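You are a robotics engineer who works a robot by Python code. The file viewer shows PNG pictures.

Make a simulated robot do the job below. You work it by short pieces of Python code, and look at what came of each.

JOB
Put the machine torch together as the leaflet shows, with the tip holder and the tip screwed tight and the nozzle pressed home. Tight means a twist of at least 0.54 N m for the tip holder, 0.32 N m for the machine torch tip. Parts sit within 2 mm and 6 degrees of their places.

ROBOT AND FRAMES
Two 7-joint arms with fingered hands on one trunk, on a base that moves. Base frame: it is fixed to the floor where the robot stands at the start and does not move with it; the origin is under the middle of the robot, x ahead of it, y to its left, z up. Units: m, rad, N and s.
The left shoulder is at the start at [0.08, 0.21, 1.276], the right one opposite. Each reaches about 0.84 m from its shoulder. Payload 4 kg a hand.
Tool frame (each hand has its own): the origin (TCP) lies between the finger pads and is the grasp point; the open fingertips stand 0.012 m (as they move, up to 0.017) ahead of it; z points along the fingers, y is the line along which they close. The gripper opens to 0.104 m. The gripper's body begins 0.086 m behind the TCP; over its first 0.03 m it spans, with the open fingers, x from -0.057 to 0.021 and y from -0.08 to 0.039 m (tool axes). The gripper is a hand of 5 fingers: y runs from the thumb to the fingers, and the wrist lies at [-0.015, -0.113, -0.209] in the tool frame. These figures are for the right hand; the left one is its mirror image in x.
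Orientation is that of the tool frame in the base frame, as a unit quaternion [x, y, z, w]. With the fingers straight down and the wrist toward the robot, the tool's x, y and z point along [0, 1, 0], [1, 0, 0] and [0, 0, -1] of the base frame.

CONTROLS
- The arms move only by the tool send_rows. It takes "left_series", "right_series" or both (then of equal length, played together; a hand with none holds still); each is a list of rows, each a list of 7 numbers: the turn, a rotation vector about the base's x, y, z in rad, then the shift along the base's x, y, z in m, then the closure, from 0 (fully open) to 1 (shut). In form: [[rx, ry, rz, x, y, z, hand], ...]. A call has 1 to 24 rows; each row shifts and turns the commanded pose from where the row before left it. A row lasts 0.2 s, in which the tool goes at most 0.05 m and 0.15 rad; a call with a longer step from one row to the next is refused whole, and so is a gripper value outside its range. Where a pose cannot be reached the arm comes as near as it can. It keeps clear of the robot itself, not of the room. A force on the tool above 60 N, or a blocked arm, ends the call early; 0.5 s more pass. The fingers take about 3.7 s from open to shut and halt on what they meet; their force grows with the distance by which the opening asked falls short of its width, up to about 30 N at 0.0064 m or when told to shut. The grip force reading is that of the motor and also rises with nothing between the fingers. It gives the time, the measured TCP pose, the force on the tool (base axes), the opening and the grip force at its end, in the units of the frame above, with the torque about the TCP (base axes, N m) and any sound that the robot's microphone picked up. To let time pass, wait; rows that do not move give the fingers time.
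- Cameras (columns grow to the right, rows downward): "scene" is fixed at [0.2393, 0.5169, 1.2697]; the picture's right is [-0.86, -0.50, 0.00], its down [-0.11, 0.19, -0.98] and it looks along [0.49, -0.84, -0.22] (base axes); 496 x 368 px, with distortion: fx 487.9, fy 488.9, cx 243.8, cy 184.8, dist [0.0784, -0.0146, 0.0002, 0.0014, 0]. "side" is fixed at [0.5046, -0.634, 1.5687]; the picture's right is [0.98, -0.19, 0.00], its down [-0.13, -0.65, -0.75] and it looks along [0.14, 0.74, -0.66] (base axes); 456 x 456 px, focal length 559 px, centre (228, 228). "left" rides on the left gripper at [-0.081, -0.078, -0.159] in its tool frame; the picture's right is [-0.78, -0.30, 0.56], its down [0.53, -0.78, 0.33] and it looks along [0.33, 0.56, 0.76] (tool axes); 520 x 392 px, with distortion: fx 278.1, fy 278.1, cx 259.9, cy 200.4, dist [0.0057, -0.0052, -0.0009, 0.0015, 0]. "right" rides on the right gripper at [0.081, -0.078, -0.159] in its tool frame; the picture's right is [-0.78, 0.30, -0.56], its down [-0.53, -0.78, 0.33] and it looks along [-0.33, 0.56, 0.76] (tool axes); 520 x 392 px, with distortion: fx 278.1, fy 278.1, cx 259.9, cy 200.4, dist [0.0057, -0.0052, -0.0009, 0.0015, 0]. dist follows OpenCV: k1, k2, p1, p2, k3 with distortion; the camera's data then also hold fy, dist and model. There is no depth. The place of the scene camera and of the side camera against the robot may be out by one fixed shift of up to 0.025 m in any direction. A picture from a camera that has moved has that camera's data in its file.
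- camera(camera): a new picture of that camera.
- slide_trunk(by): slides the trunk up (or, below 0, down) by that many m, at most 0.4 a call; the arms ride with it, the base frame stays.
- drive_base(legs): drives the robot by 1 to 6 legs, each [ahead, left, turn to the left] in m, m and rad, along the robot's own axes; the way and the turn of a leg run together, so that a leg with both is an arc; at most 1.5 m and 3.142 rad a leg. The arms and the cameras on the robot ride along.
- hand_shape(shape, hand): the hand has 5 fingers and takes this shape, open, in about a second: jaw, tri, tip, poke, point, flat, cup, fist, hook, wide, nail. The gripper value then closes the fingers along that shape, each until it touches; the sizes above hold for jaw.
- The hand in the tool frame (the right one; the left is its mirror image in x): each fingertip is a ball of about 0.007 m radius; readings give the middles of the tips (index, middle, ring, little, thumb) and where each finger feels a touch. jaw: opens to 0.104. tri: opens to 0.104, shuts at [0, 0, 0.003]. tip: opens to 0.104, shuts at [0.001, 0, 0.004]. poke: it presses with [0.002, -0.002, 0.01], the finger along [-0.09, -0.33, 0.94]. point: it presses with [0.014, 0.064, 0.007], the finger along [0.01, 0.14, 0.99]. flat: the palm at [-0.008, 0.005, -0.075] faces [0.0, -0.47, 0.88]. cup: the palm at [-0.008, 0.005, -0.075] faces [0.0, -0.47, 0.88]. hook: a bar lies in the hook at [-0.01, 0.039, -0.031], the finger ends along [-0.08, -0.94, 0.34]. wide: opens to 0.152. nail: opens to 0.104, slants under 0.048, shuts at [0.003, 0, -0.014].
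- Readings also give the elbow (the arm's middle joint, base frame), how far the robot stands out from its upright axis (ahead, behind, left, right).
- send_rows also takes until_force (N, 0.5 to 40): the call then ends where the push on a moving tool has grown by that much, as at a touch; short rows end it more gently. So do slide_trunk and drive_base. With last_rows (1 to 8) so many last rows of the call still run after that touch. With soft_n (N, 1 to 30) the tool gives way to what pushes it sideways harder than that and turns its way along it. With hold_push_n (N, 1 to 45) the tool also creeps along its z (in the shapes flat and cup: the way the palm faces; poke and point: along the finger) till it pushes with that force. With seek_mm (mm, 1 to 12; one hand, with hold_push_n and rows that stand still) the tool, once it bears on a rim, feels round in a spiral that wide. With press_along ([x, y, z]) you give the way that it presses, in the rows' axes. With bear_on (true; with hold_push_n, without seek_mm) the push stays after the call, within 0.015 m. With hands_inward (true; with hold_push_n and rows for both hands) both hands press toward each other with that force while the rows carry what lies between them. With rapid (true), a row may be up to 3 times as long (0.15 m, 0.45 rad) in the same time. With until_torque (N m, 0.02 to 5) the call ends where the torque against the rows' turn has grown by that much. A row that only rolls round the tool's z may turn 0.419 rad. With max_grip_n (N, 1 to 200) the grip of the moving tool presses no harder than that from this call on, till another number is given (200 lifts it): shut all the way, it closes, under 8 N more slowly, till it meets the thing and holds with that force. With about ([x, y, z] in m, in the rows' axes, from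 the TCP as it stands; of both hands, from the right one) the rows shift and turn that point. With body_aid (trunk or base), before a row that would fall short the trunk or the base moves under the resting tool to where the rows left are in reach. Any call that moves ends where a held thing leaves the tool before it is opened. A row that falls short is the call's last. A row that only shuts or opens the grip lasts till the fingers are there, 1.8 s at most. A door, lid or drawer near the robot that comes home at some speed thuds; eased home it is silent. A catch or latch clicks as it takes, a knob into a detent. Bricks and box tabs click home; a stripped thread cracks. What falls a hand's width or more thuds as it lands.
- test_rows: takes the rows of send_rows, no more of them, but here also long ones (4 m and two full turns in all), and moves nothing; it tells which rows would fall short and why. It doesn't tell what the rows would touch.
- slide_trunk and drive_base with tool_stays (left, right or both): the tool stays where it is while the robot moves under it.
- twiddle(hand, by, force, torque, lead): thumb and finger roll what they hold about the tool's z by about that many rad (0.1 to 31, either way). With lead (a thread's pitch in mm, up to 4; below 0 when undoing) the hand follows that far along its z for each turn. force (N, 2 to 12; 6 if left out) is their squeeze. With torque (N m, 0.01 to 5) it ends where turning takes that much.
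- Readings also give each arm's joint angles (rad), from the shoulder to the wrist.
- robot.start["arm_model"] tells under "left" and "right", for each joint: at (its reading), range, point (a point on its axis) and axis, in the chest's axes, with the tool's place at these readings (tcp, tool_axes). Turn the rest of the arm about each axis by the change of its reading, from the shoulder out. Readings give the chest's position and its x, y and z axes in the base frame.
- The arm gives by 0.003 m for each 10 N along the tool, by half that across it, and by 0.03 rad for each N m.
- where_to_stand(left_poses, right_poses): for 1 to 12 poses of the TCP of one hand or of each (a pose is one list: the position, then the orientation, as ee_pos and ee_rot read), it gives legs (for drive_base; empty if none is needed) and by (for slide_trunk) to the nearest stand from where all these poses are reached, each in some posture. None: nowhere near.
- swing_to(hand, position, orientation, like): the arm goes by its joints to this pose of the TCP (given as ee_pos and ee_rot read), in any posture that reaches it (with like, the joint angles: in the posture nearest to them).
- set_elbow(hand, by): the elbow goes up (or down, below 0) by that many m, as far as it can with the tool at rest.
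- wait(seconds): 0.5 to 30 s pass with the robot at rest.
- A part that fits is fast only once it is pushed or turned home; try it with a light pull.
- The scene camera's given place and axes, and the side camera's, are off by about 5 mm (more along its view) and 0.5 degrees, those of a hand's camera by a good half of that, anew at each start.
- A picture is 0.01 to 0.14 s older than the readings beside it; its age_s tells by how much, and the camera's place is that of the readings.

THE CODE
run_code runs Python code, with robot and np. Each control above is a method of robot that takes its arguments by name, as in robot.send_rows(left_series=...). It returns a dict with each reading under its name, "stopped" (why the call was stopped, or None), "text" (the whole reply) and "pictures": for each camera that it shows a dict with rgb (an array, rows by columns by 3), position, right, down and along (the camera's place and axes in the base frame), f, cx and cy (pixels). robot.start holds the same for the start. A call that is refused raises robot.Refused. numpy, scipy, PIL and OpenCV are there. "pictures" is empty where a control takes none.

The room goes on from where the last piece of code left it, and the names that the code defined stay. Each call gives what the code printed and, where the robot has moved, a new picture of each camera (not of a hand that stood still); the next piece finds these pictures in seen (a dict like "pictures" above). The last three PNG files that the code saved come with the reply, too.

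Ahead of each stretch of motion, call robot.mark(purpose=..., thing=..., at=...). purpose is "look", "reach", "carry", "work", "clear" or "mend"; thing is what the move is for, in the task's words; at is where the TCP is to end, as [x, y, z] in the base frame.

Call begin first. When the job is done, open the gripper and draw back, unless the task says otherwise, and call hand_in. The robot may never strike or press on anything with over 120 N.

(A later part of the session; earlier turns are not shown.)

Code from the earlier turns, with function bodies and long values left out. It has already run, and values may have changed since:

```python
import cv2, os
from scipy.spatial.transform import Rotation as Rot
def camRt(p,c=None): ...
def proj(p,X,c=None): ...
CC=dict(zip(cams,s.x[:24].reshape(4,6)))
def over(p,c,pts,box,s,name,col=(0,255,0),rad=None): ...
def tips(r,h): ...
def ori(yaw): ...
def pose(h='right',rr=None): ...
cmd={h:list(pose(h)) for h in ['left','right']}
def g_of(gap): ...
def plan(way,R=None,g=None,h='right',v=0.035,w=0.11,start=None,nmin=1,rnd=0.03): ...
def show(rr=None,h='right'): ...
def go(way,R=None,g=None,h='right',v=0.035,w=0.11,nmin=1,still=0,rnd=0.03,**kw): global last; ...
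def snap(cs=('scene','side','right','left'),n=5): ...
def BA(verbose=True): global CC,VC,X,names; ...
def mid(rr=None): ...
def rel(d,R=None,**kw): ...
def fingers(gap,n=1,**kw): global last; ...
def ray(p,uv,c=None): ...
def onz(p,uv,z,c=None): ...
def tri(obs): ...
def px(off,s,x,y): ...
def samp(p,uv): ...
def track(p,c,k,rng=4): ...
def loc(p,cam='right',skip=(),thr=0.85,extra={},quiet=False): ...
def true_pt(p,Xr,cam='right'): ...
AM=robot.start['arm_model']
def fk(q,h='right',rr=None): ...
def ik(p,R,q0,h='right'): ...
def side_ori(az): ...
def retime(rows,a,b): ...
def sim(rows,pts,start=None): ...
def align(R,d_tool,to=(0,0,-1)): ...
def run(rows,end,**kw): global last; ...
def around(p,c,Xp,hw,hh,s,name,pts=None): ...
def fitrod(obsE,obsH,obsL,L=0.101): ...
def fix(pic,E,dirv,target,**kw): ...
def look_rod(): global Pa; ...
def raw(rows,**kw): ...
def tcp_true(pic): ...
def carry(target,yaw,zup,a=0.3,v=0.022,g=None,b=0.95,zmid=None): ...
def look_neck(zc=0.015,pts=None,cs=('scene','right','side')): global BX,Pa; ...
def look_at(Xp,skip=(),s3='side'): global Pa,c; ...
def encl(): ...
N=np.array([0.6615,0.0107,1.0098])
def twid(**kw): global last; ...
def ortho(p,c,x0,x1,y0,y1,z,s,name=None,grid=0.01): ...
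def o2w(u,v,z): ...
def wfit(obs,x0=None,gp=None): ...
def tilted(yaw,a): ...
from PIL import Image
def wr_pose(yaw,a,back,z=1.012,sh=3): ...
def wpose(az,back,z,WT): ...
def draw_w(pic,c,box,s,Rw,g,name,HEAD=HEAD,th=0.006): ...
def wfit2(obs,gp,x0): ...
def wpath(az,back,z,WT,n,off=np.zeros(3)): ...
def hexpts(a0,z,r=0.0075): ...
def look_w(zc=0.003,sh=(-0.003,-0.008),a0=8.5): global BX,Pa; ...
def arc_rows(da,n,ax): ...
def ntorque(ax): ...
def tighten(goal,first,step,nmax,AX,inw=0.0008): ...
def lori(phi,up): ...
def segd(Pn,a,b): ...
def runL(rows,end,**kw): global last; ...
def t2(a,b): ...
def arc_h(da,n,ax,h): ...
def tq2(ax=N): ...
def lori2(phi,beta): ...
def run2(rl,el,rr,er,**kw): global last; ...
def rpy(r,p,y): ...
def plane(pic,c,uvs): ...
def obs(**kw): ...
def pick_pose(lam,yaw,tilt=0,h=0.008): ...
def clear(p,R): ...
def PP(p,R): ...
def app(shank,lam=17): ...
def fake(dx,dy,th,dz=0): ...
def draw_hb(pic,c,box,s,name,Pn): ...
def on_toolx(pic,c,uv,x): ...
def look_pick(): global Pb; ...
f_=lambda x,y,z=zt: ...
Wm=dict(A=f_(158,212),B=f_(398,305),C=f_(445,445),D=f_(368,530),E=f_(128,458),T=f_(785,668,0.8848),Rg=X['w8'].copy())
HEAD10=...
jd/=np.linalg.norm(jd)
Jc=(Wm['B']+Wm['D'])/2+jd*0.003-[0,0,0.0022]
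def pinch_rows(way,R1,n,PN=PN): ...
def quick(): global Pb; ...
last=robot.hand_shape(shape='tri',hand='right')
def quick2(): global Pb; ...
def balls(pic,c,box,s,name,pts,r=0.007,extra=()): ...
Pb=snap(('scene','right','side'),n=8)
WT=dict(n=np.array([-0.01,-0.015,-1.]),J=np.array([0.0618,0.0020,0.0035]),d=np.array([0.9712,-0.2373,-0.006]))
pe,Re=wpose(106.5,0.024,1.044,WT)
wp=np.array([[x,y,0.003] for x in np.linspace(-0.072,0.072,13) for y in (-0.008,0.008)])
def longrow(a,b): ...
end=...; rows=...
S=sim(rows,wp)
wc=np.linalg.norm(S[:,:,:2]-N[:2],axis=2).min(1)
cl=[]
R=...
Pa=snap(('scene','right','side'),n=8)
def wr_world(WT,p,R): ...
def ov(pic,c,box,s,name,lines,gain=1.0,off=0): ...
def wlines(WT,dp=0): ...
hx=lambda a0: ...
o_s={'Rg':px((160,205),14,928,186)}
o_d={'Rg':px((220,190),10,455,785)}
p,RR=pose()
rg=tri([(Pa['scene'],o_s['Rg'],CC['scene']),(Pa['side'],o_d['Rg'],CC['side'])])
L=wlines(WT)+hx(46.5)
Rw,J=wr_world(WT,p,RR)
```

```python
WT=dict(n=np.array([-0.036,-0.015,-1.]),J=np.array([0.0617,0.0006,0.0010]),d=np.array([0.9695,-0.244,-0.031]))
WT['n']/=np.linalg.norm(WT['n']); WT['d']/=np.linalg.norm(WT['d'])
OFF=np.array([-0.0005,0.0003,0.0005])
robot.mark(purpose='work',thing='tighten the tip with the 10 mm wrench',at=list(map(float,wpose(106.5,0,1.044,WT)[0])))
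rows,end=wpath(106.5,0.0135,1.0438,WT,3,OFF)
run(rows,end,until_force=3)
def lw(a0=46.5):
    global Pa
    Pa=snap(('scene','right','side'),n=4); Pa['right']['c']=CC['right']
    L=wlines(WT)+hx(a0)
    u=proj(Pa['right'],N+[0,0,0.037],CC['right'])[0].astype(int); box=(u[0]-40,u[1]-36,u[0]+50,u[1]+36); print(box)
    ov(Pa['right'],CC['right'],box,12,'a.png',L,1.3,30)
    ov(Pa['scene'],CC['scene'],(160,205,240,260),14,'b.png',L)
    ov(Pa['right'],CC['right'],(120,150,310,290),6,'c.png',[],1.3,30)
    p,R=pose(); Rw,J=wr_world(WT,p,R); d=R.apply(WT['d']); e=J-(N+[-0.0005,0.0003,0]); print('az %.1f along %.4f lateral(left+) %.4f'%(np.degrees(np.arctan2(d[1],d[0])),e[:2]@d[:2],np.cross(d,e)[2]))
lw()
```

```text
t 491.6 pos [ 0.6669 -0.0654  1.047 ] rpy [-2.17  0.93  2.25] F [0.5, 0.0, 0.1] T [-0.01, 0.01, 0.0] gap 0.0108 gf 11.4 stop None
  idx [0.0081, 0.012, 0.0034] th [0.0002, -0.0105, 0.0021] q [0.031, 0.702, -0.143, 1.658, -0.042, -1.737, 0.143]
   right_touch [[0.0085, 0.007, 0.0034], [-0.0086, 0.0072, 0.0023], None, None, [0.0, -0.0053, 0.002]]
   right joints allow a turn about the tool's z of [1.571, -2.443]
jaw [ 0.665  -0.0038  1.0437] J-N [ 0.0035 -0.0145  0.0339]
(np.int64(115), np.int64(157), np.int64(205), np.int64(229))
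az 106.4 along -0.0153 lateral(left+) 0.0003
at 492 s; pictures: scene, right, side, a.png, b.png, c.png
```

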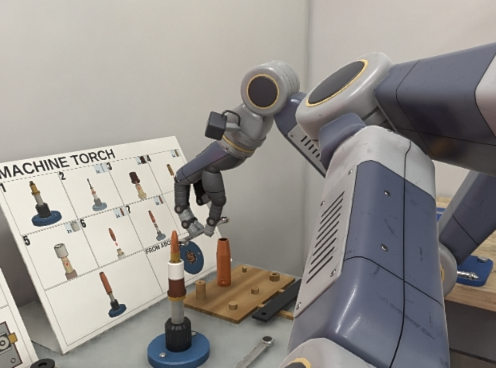

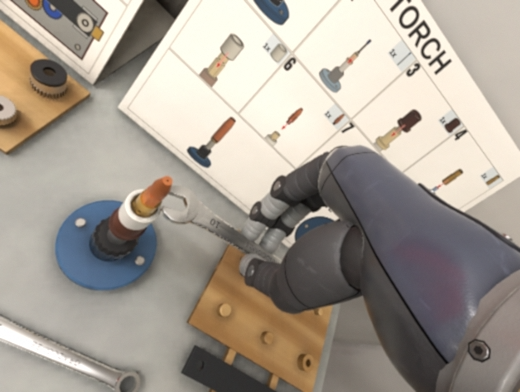

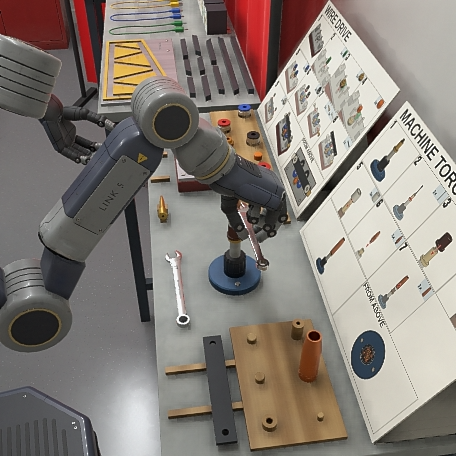

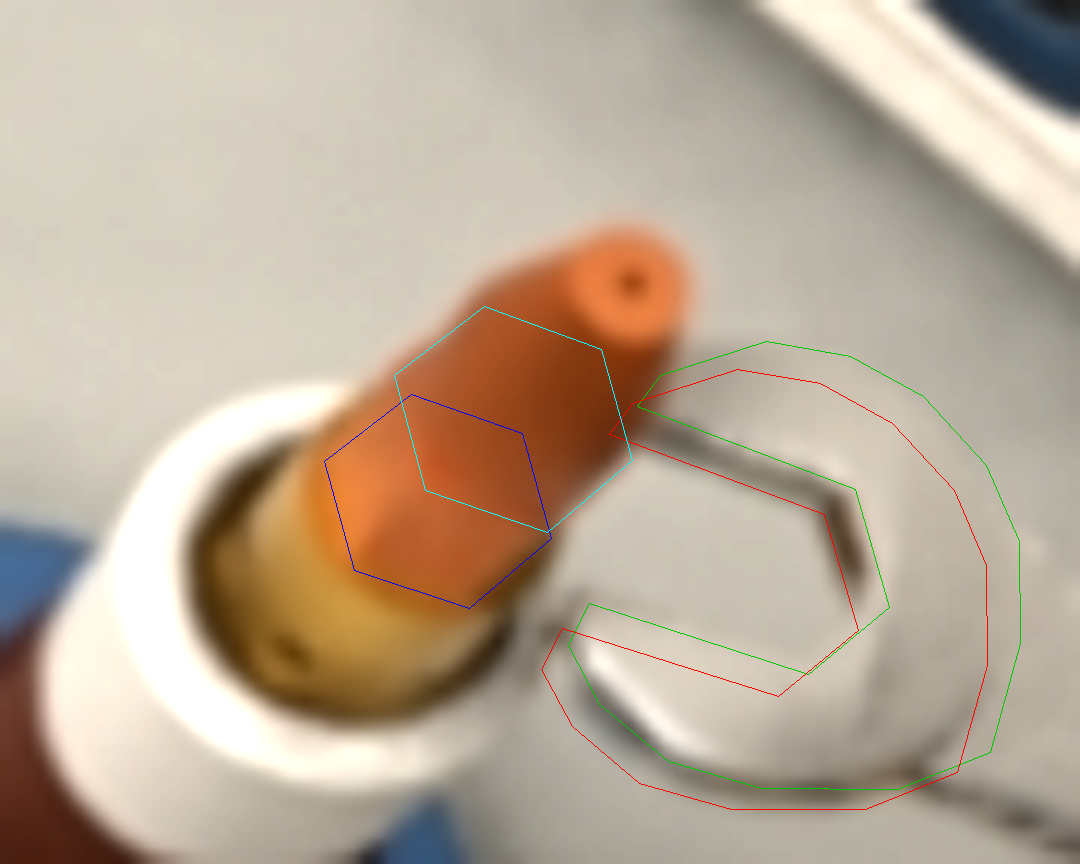

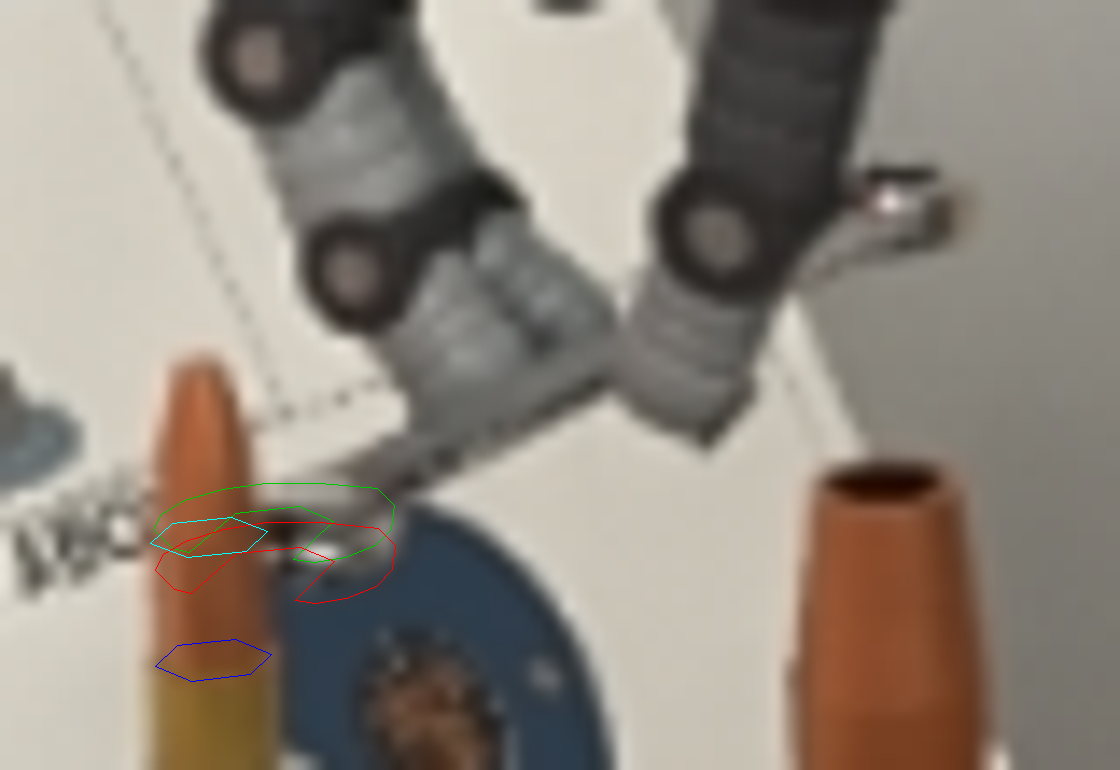

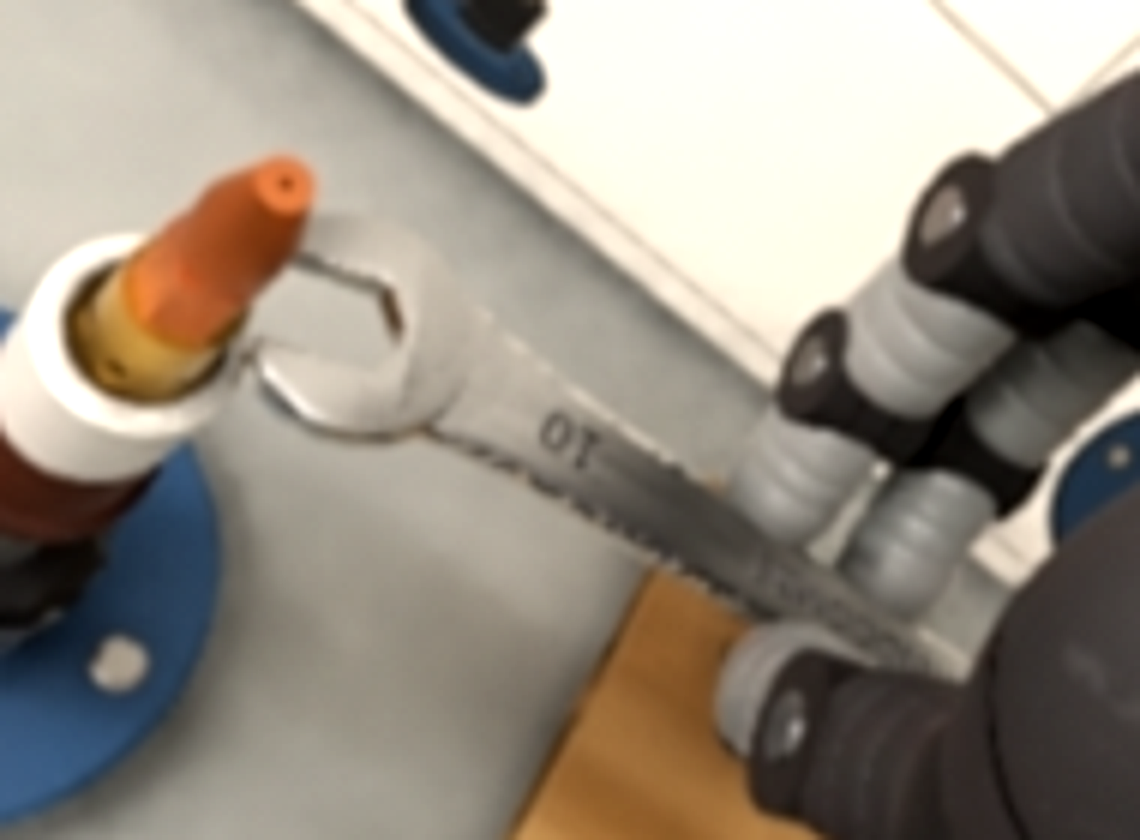

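```python
d=np.array([np.cos(np.radians(106.0)),np.sin(np.radians(106.0)),0])
raw([np.r_[0,0,0,d*0.0016]]*9,until_force=2.5)
lw()
```

```text
t 492.9 pos [ 0.6673 -0.0619  1.0473] rpy [-2.17  0.93  2.25] F [0.4, -1.9, -1.3] T [0.0, 0.02, -0.04] gap 0.0107 gf 11.1 stop stopped in row 4 (right hand): the force on the tool changed by as much as was asked; the commanded pose now lies on the row's line, as far along as the tool got
  idx [0.0081, 0.012, 0.0034] th [0.0002, -0.0105, 0.0021] q [0.023, 0.705, -0.147, 1.658, -0.045, -1.738, 0.152]
   right_touch [[0.0088, 0.007, 0.0031], [-0.0086, 0.0072, 0.0028], None, None, [-0.0003, -0.0048, 0.0023]]
   right joints allow a turn about the tool's z of [1.571, -2.443]
   stopped in row 4 (right hand) the force on the tool changed by as much as was asked; the commanded pose now lies on the row's line, as far along as the tool got
jaw [ 0.6654 -0.0003  1.044 ] J-N [ 0.0039 -0.011   0.0342]
(np.int64(121), np.int64(160), np.int64(211), np.int64(232))
az 106.4 along -0.0121 lateral(left+) -0.0011
at 493 s; pictures: scene, right, side, a.png, b.png, c.png
```

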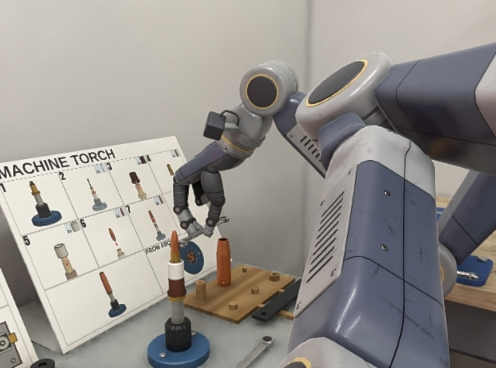

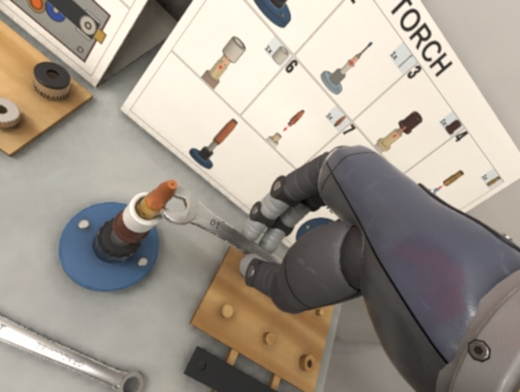

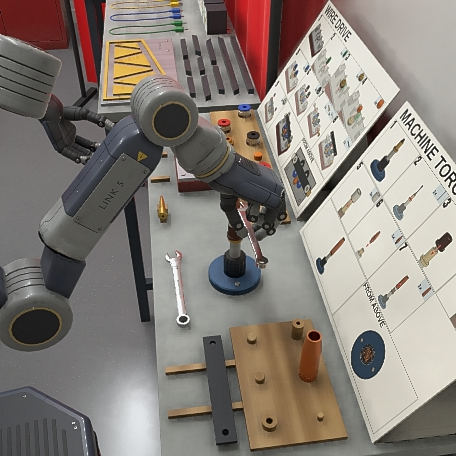

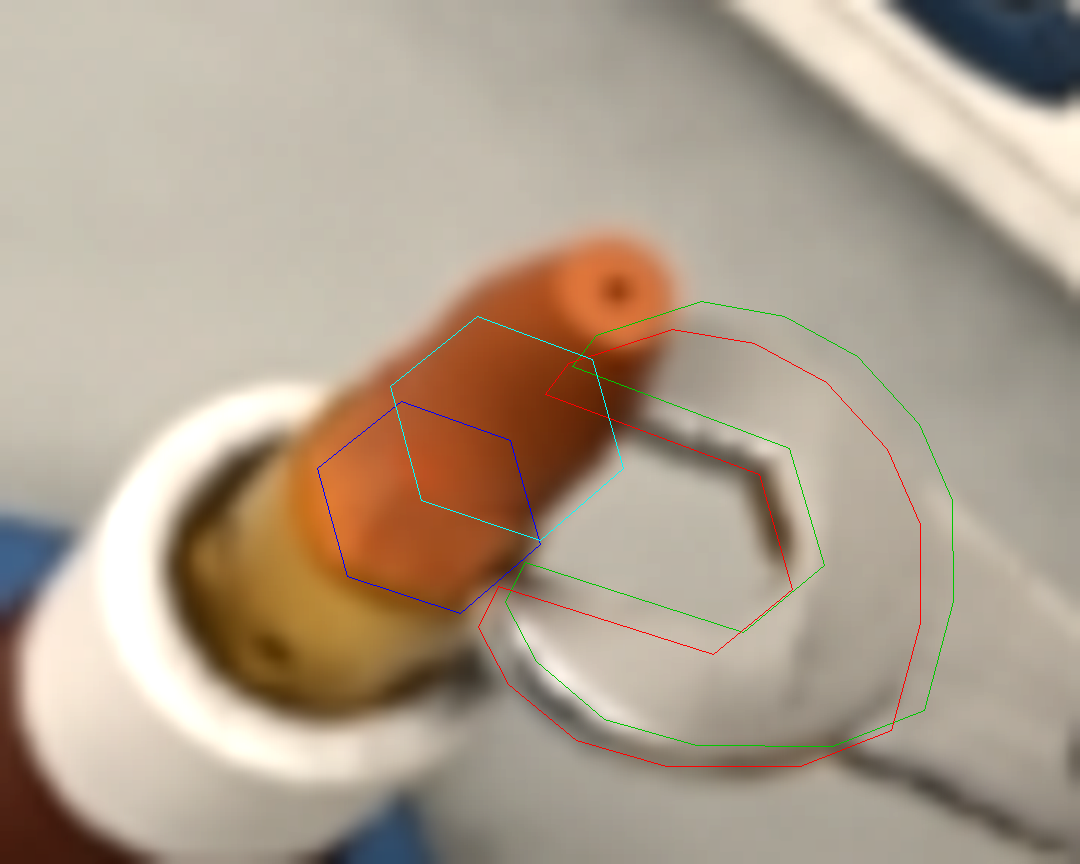

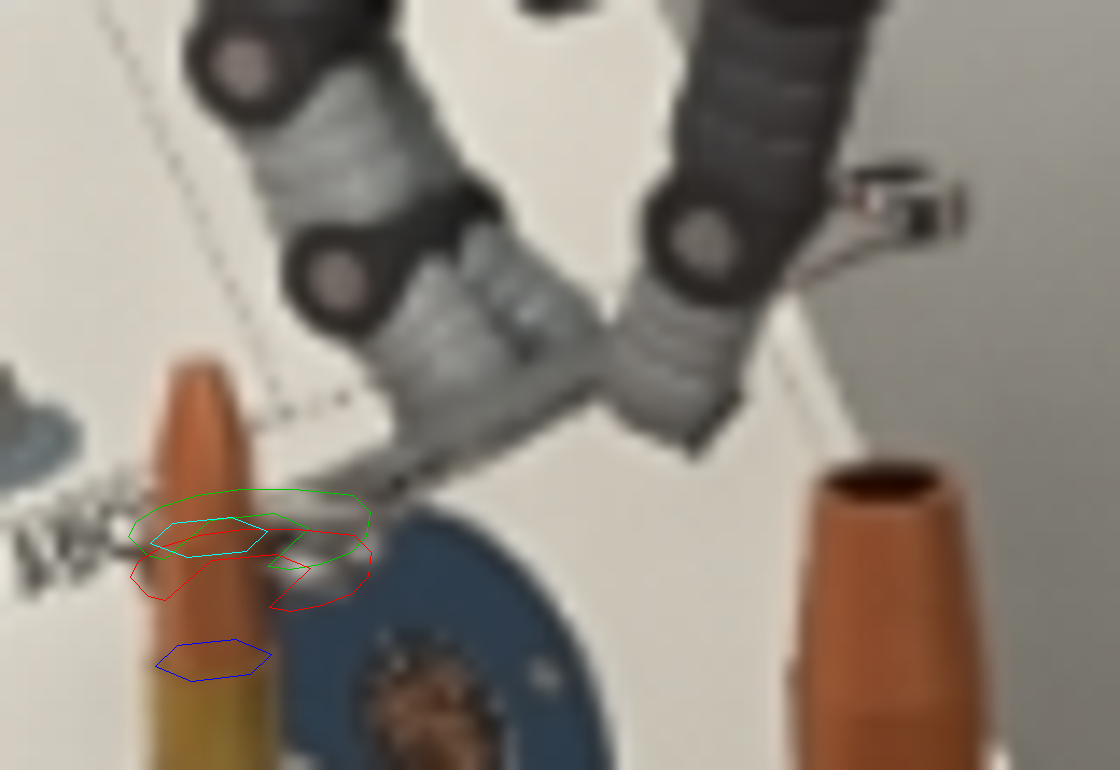

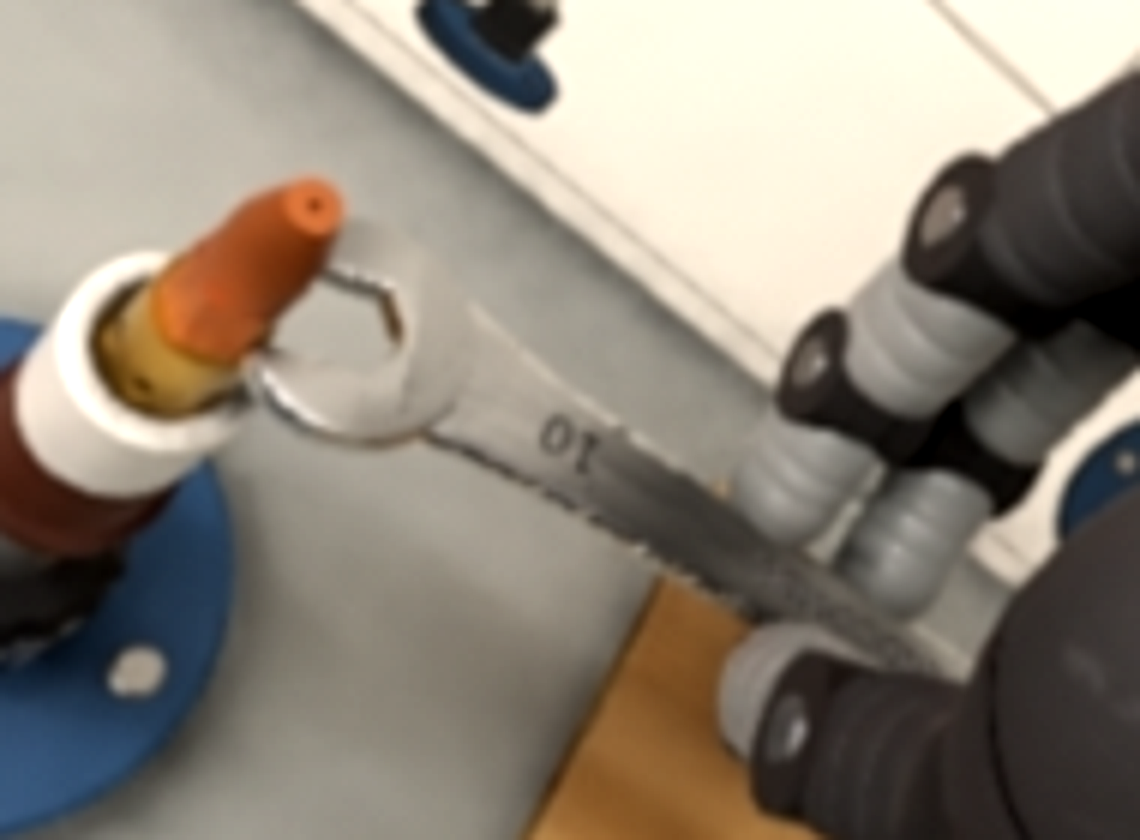

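```python
lft=np.array([-d[1],d[0],0])
raw([np.r_[0,0,0,lft*0.0008],np.r_[0,0,0,lft*0.0004+d*0.001]]+[np.r_[0,0,0,d*0.0013]]*8,until_force=2.5)
lw()
```

```text
t 494.4 pos [ 0.666  -0.0613  1.0471] rpy [-2.17  0.93  2.25] F [0.1, -3.3, -0.7] T [-0.01, 0.0, 0.01] gap 0.0109 gf 11.4 stop stopped in row 5 (right hand): the force on the tool changed by as much as was asked; the commanded pose now lies on the row's line, as far along as the tool got
  idx [0.0081, 0.012, 0.0034] th [0.0002, -0.0105, 0.0021] q [0.023, 0.702, -0.147, 1.663, -0.047, -1.742, 0.154]
   right_touch [[0.0088, 0.0067, 0.0029], [-0.0083, 0.0068, 0.0024], None, None, [-0.0005, -0.0055, 0.0023]]
   right joints allow a turn about the tool's z of [1.571, -2.443]
   stopped in row 5 (right hand) the force on the tool changed by as much as was asked; the commanded pose now lies on the row's line, as far along as the tool got
jaw [0.6641 0.0003 1.0438] J-N [ 0.0026 -0.0104  0.034 ]
(np.int64(123), np.int64(157), np.int64(213), np.int64(229))
az 106.4 along -0.0112 lateral(left+) 0.0000
at 494 s; pictures: scene, side, a.png, b.png, c.png
```

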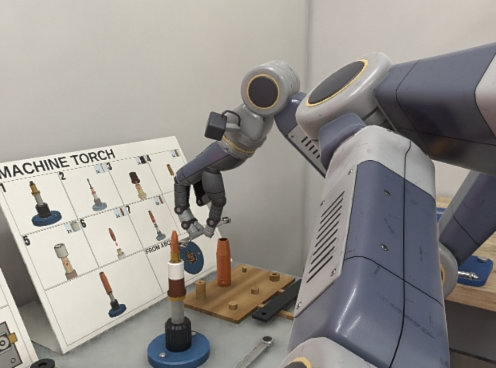

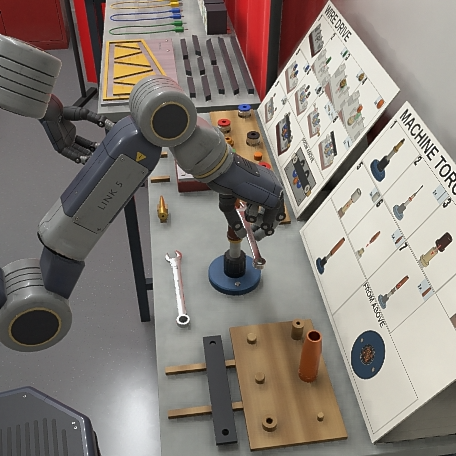

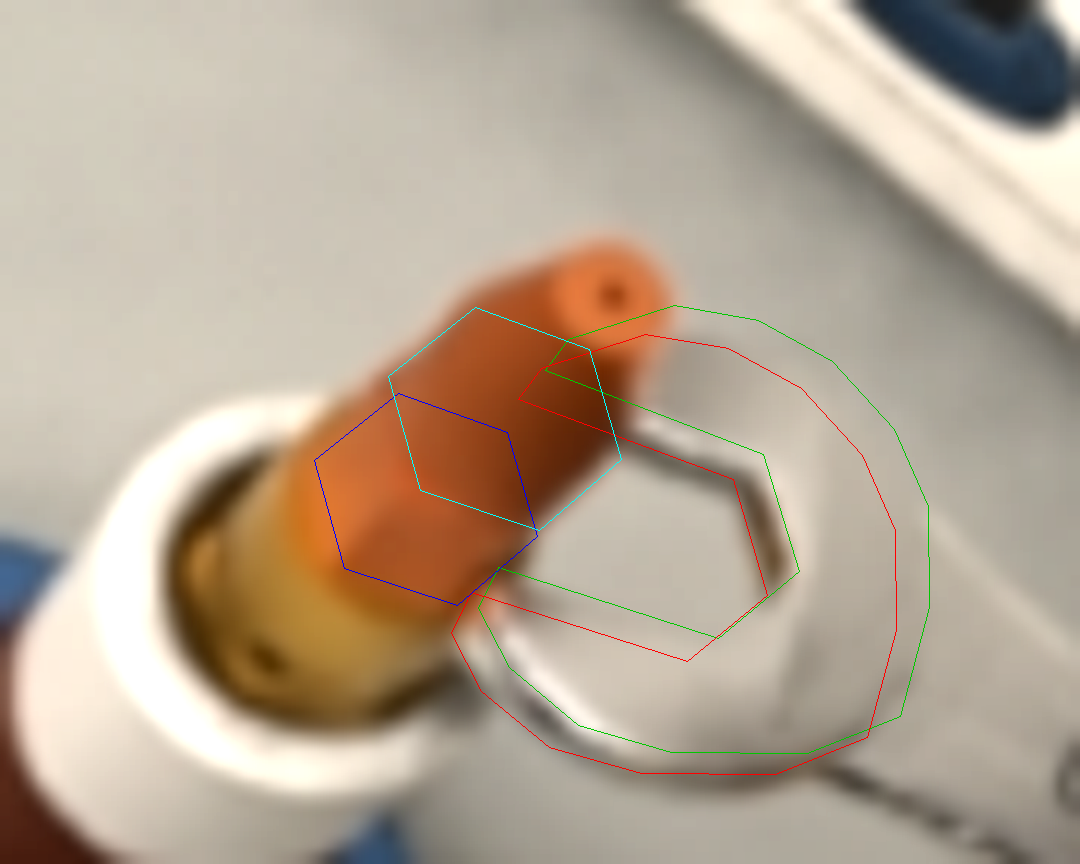

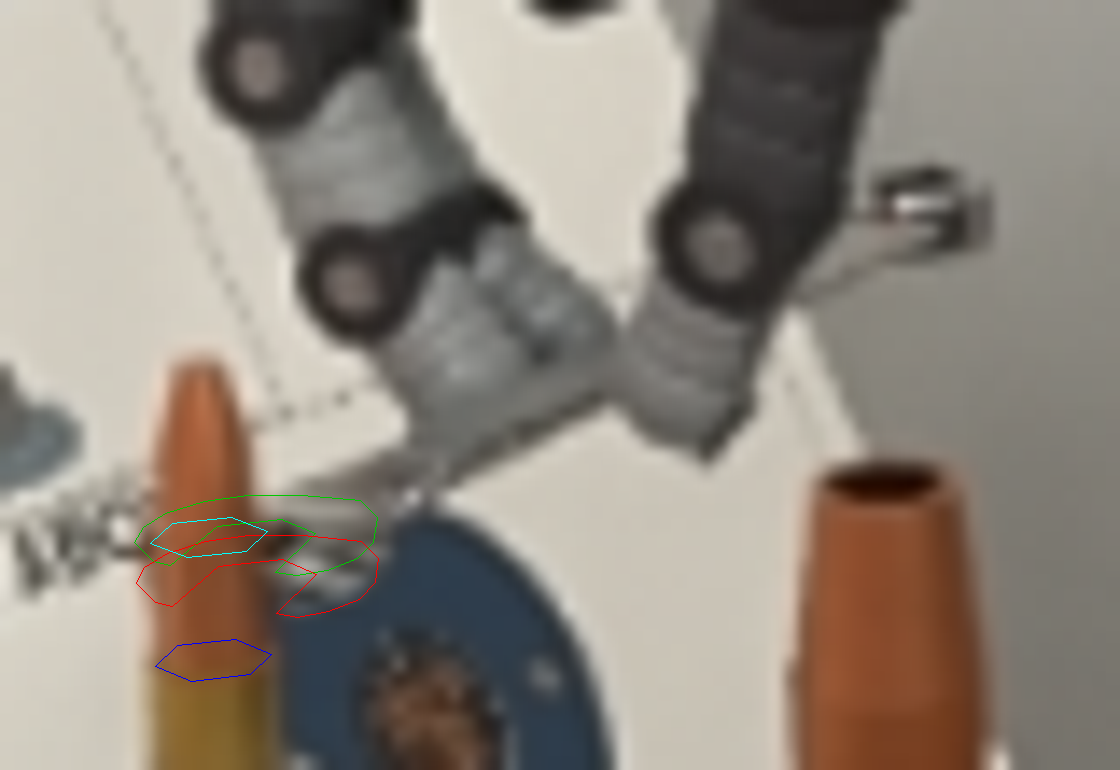

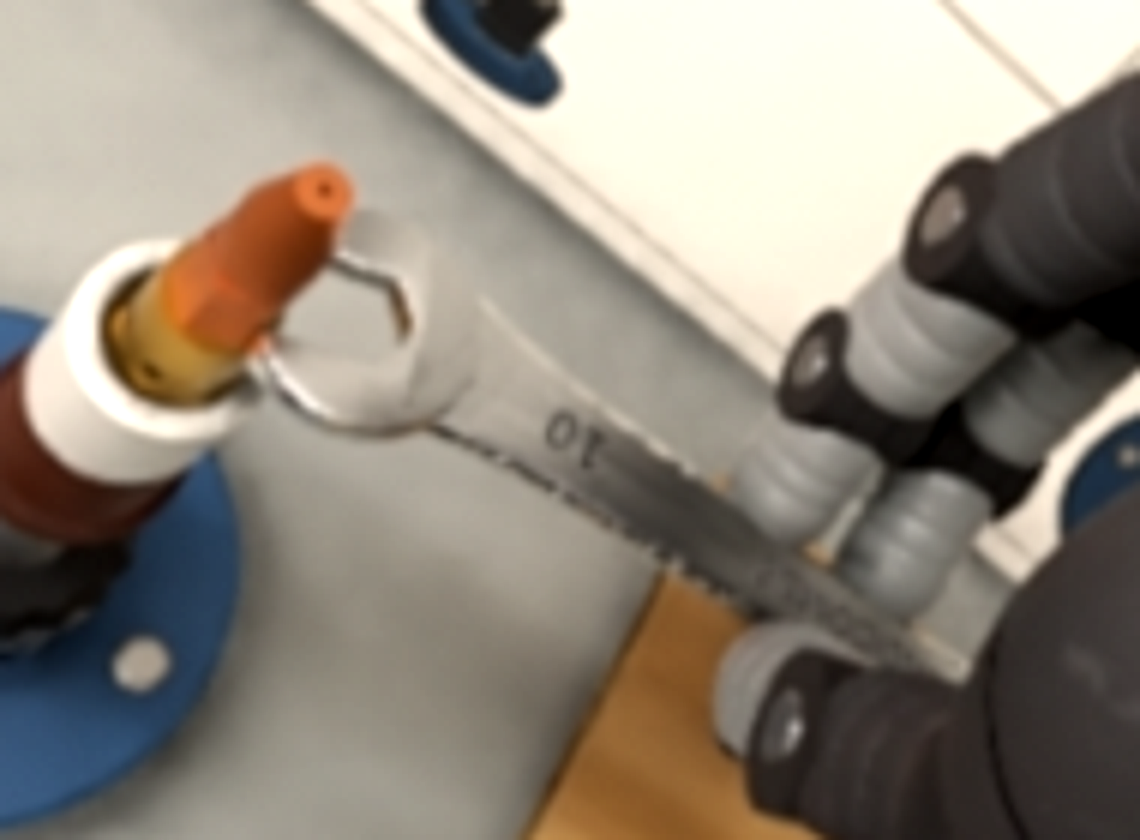

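```python
Pa=snap(('scene','right','side'),n=12); Pa['right']['c']=CC['right']
def cam_pose(pic):
    A=np.array([pic['right'],pic['down'],pic['along']]).T
    return np.array(pic['position']),A
pc,A=cam_pose(Pa['right']); p,R=pose(); print(R.inv().apply(pc-p)); pc,A=cam_pose(Pb['right']); print(RR.inv().apply([0,0,0]))
ov(Pa['scene'],CC['scene'],(162,228,202,258),26,'b.png',[],1.3,20)
ov(Pa['side'],CC['side'],(225,195,265,230),24,'c.png',[],1.0,0)
ov(Pa['right'],CC['right'],(140,175,205,228),16,'a.png',[],1.4,40)
```

```text
[ 0.0804 -0.0787 -0.1579]
[0. 0. 0.]
at 494 s; pictures: b.png, c.png, a.png
```

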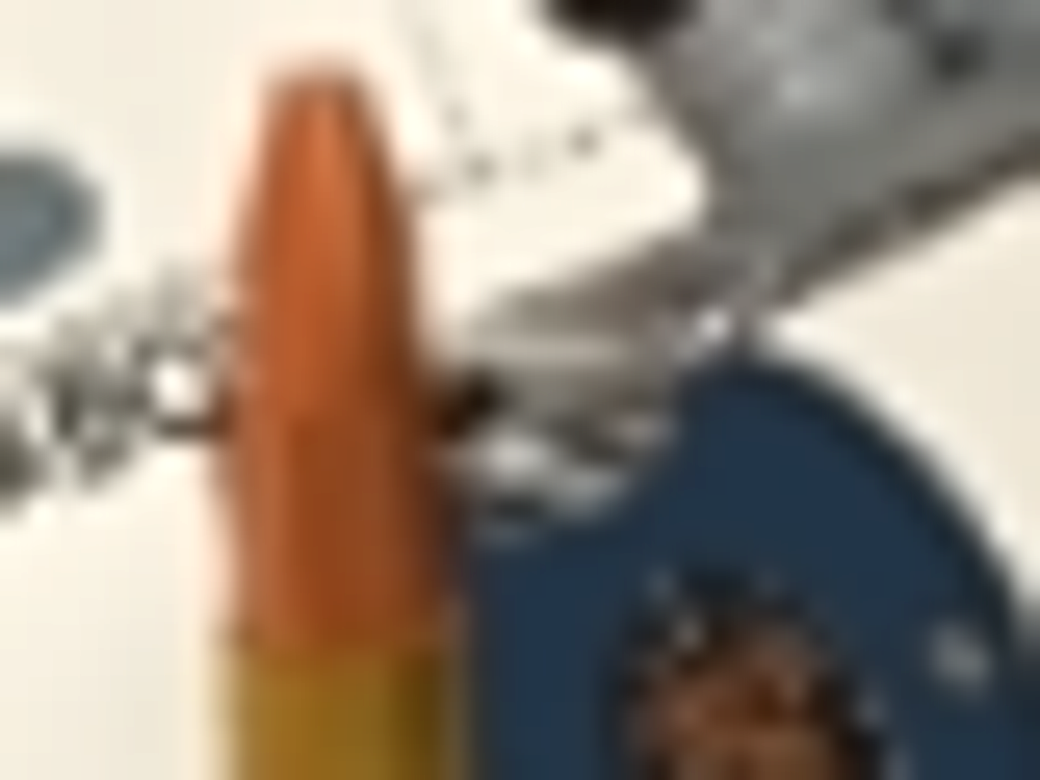

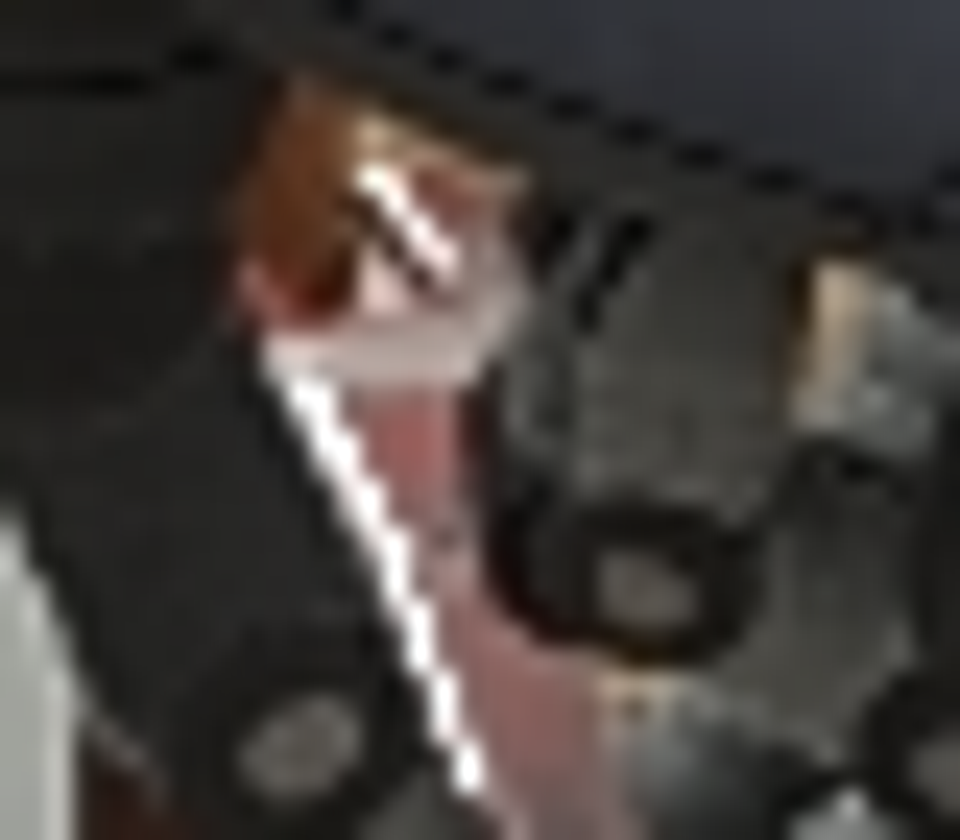

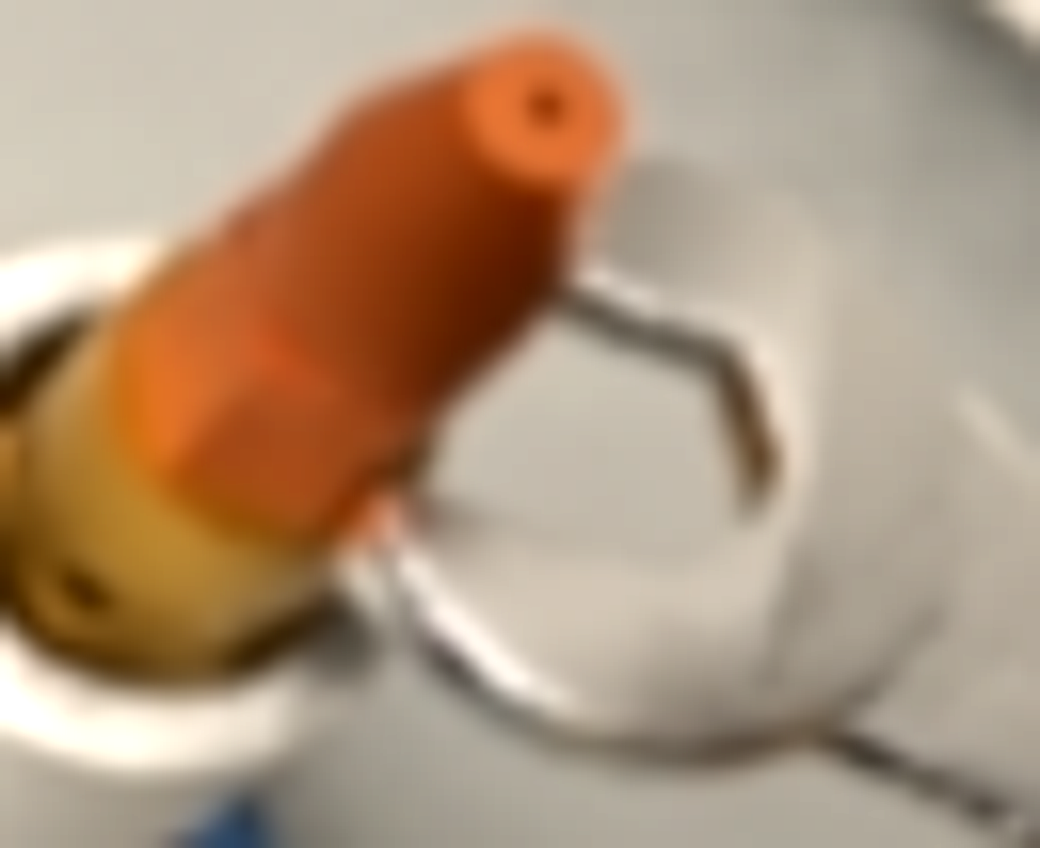

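```python
def jrows(steps):
    # steps: (rotvec, jaw shift) about the jaw centre
    R=cmd['right'][1]; out=[]
    for rv,dj in steps:
        R2=Rot.from_rotvec(rv)*R; out.append(np.r_[rv,np.array(dj)-(R2.apply(WT['J'])-R.apply(WT['J']))]); R=R2
    return out
xs=cmd['right'][1].apply(WT['J']); xs/=np.linalg.norm(xs)
rv=xs*np.radians(-1.75)
print('finger side rises:',np.cross(rv,[1,0,0])[2]>0)
assert np.cross(rv,[1,0,0])[2]>0
WT['n']=np.array([-0.036,0.046,-1.]); WT['n']/=np.linalg.norm(WT['n']); WT['d']=np.array([0.9695,-0.244,-0.046]); WT['d']/=np.linalg.norm(WT['d'])
z3=np.zeros(3)
raw(jrows([(rv,-lft*0.0003),(rv,-lft*0.0003)]+[(z3,d*0.0007-lft*0.0002)]*3+[(z3,d*0.0014)]*6),until_force=3)
lw()
```

```text
finger side rises: True
t 496.9 pos [ 0.6651 -0.052   1.0469] rpy [-2.   -2.23  2.55] F [-1.5, -0.5, 0.0] T [-0.04, -0.02, -0.01] gap 0.0108 gf 10.4 stop None
  idx [0.0081, 0.012, 0.0034] th [0.0008, -0.0094, 0.0018] q [0.005, 0.663, -0.161, 1.705, -0.066, -1.693, 0.176]
   right_touch [[0.0089, 0.0063, 0.0037], [-0.0086, 0.0064, 0.0031], None, None, [-0.0005, -0.0051, 0.0019]]
   right joints allow a turn about the tool's z of [1.571, -2.618]
jaw [0.6631 0.0096 1.0438] J-N [ 0.0016 -0.0011  0.034 ]
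(np.int64(138), np.int64(167), np.int64(228), np.int64(239))
az 106.7 along -0.0019 lateral(left+) -0.0016
at 497 s; pictures: scene, right, side, a.png, b.png, c.png
```

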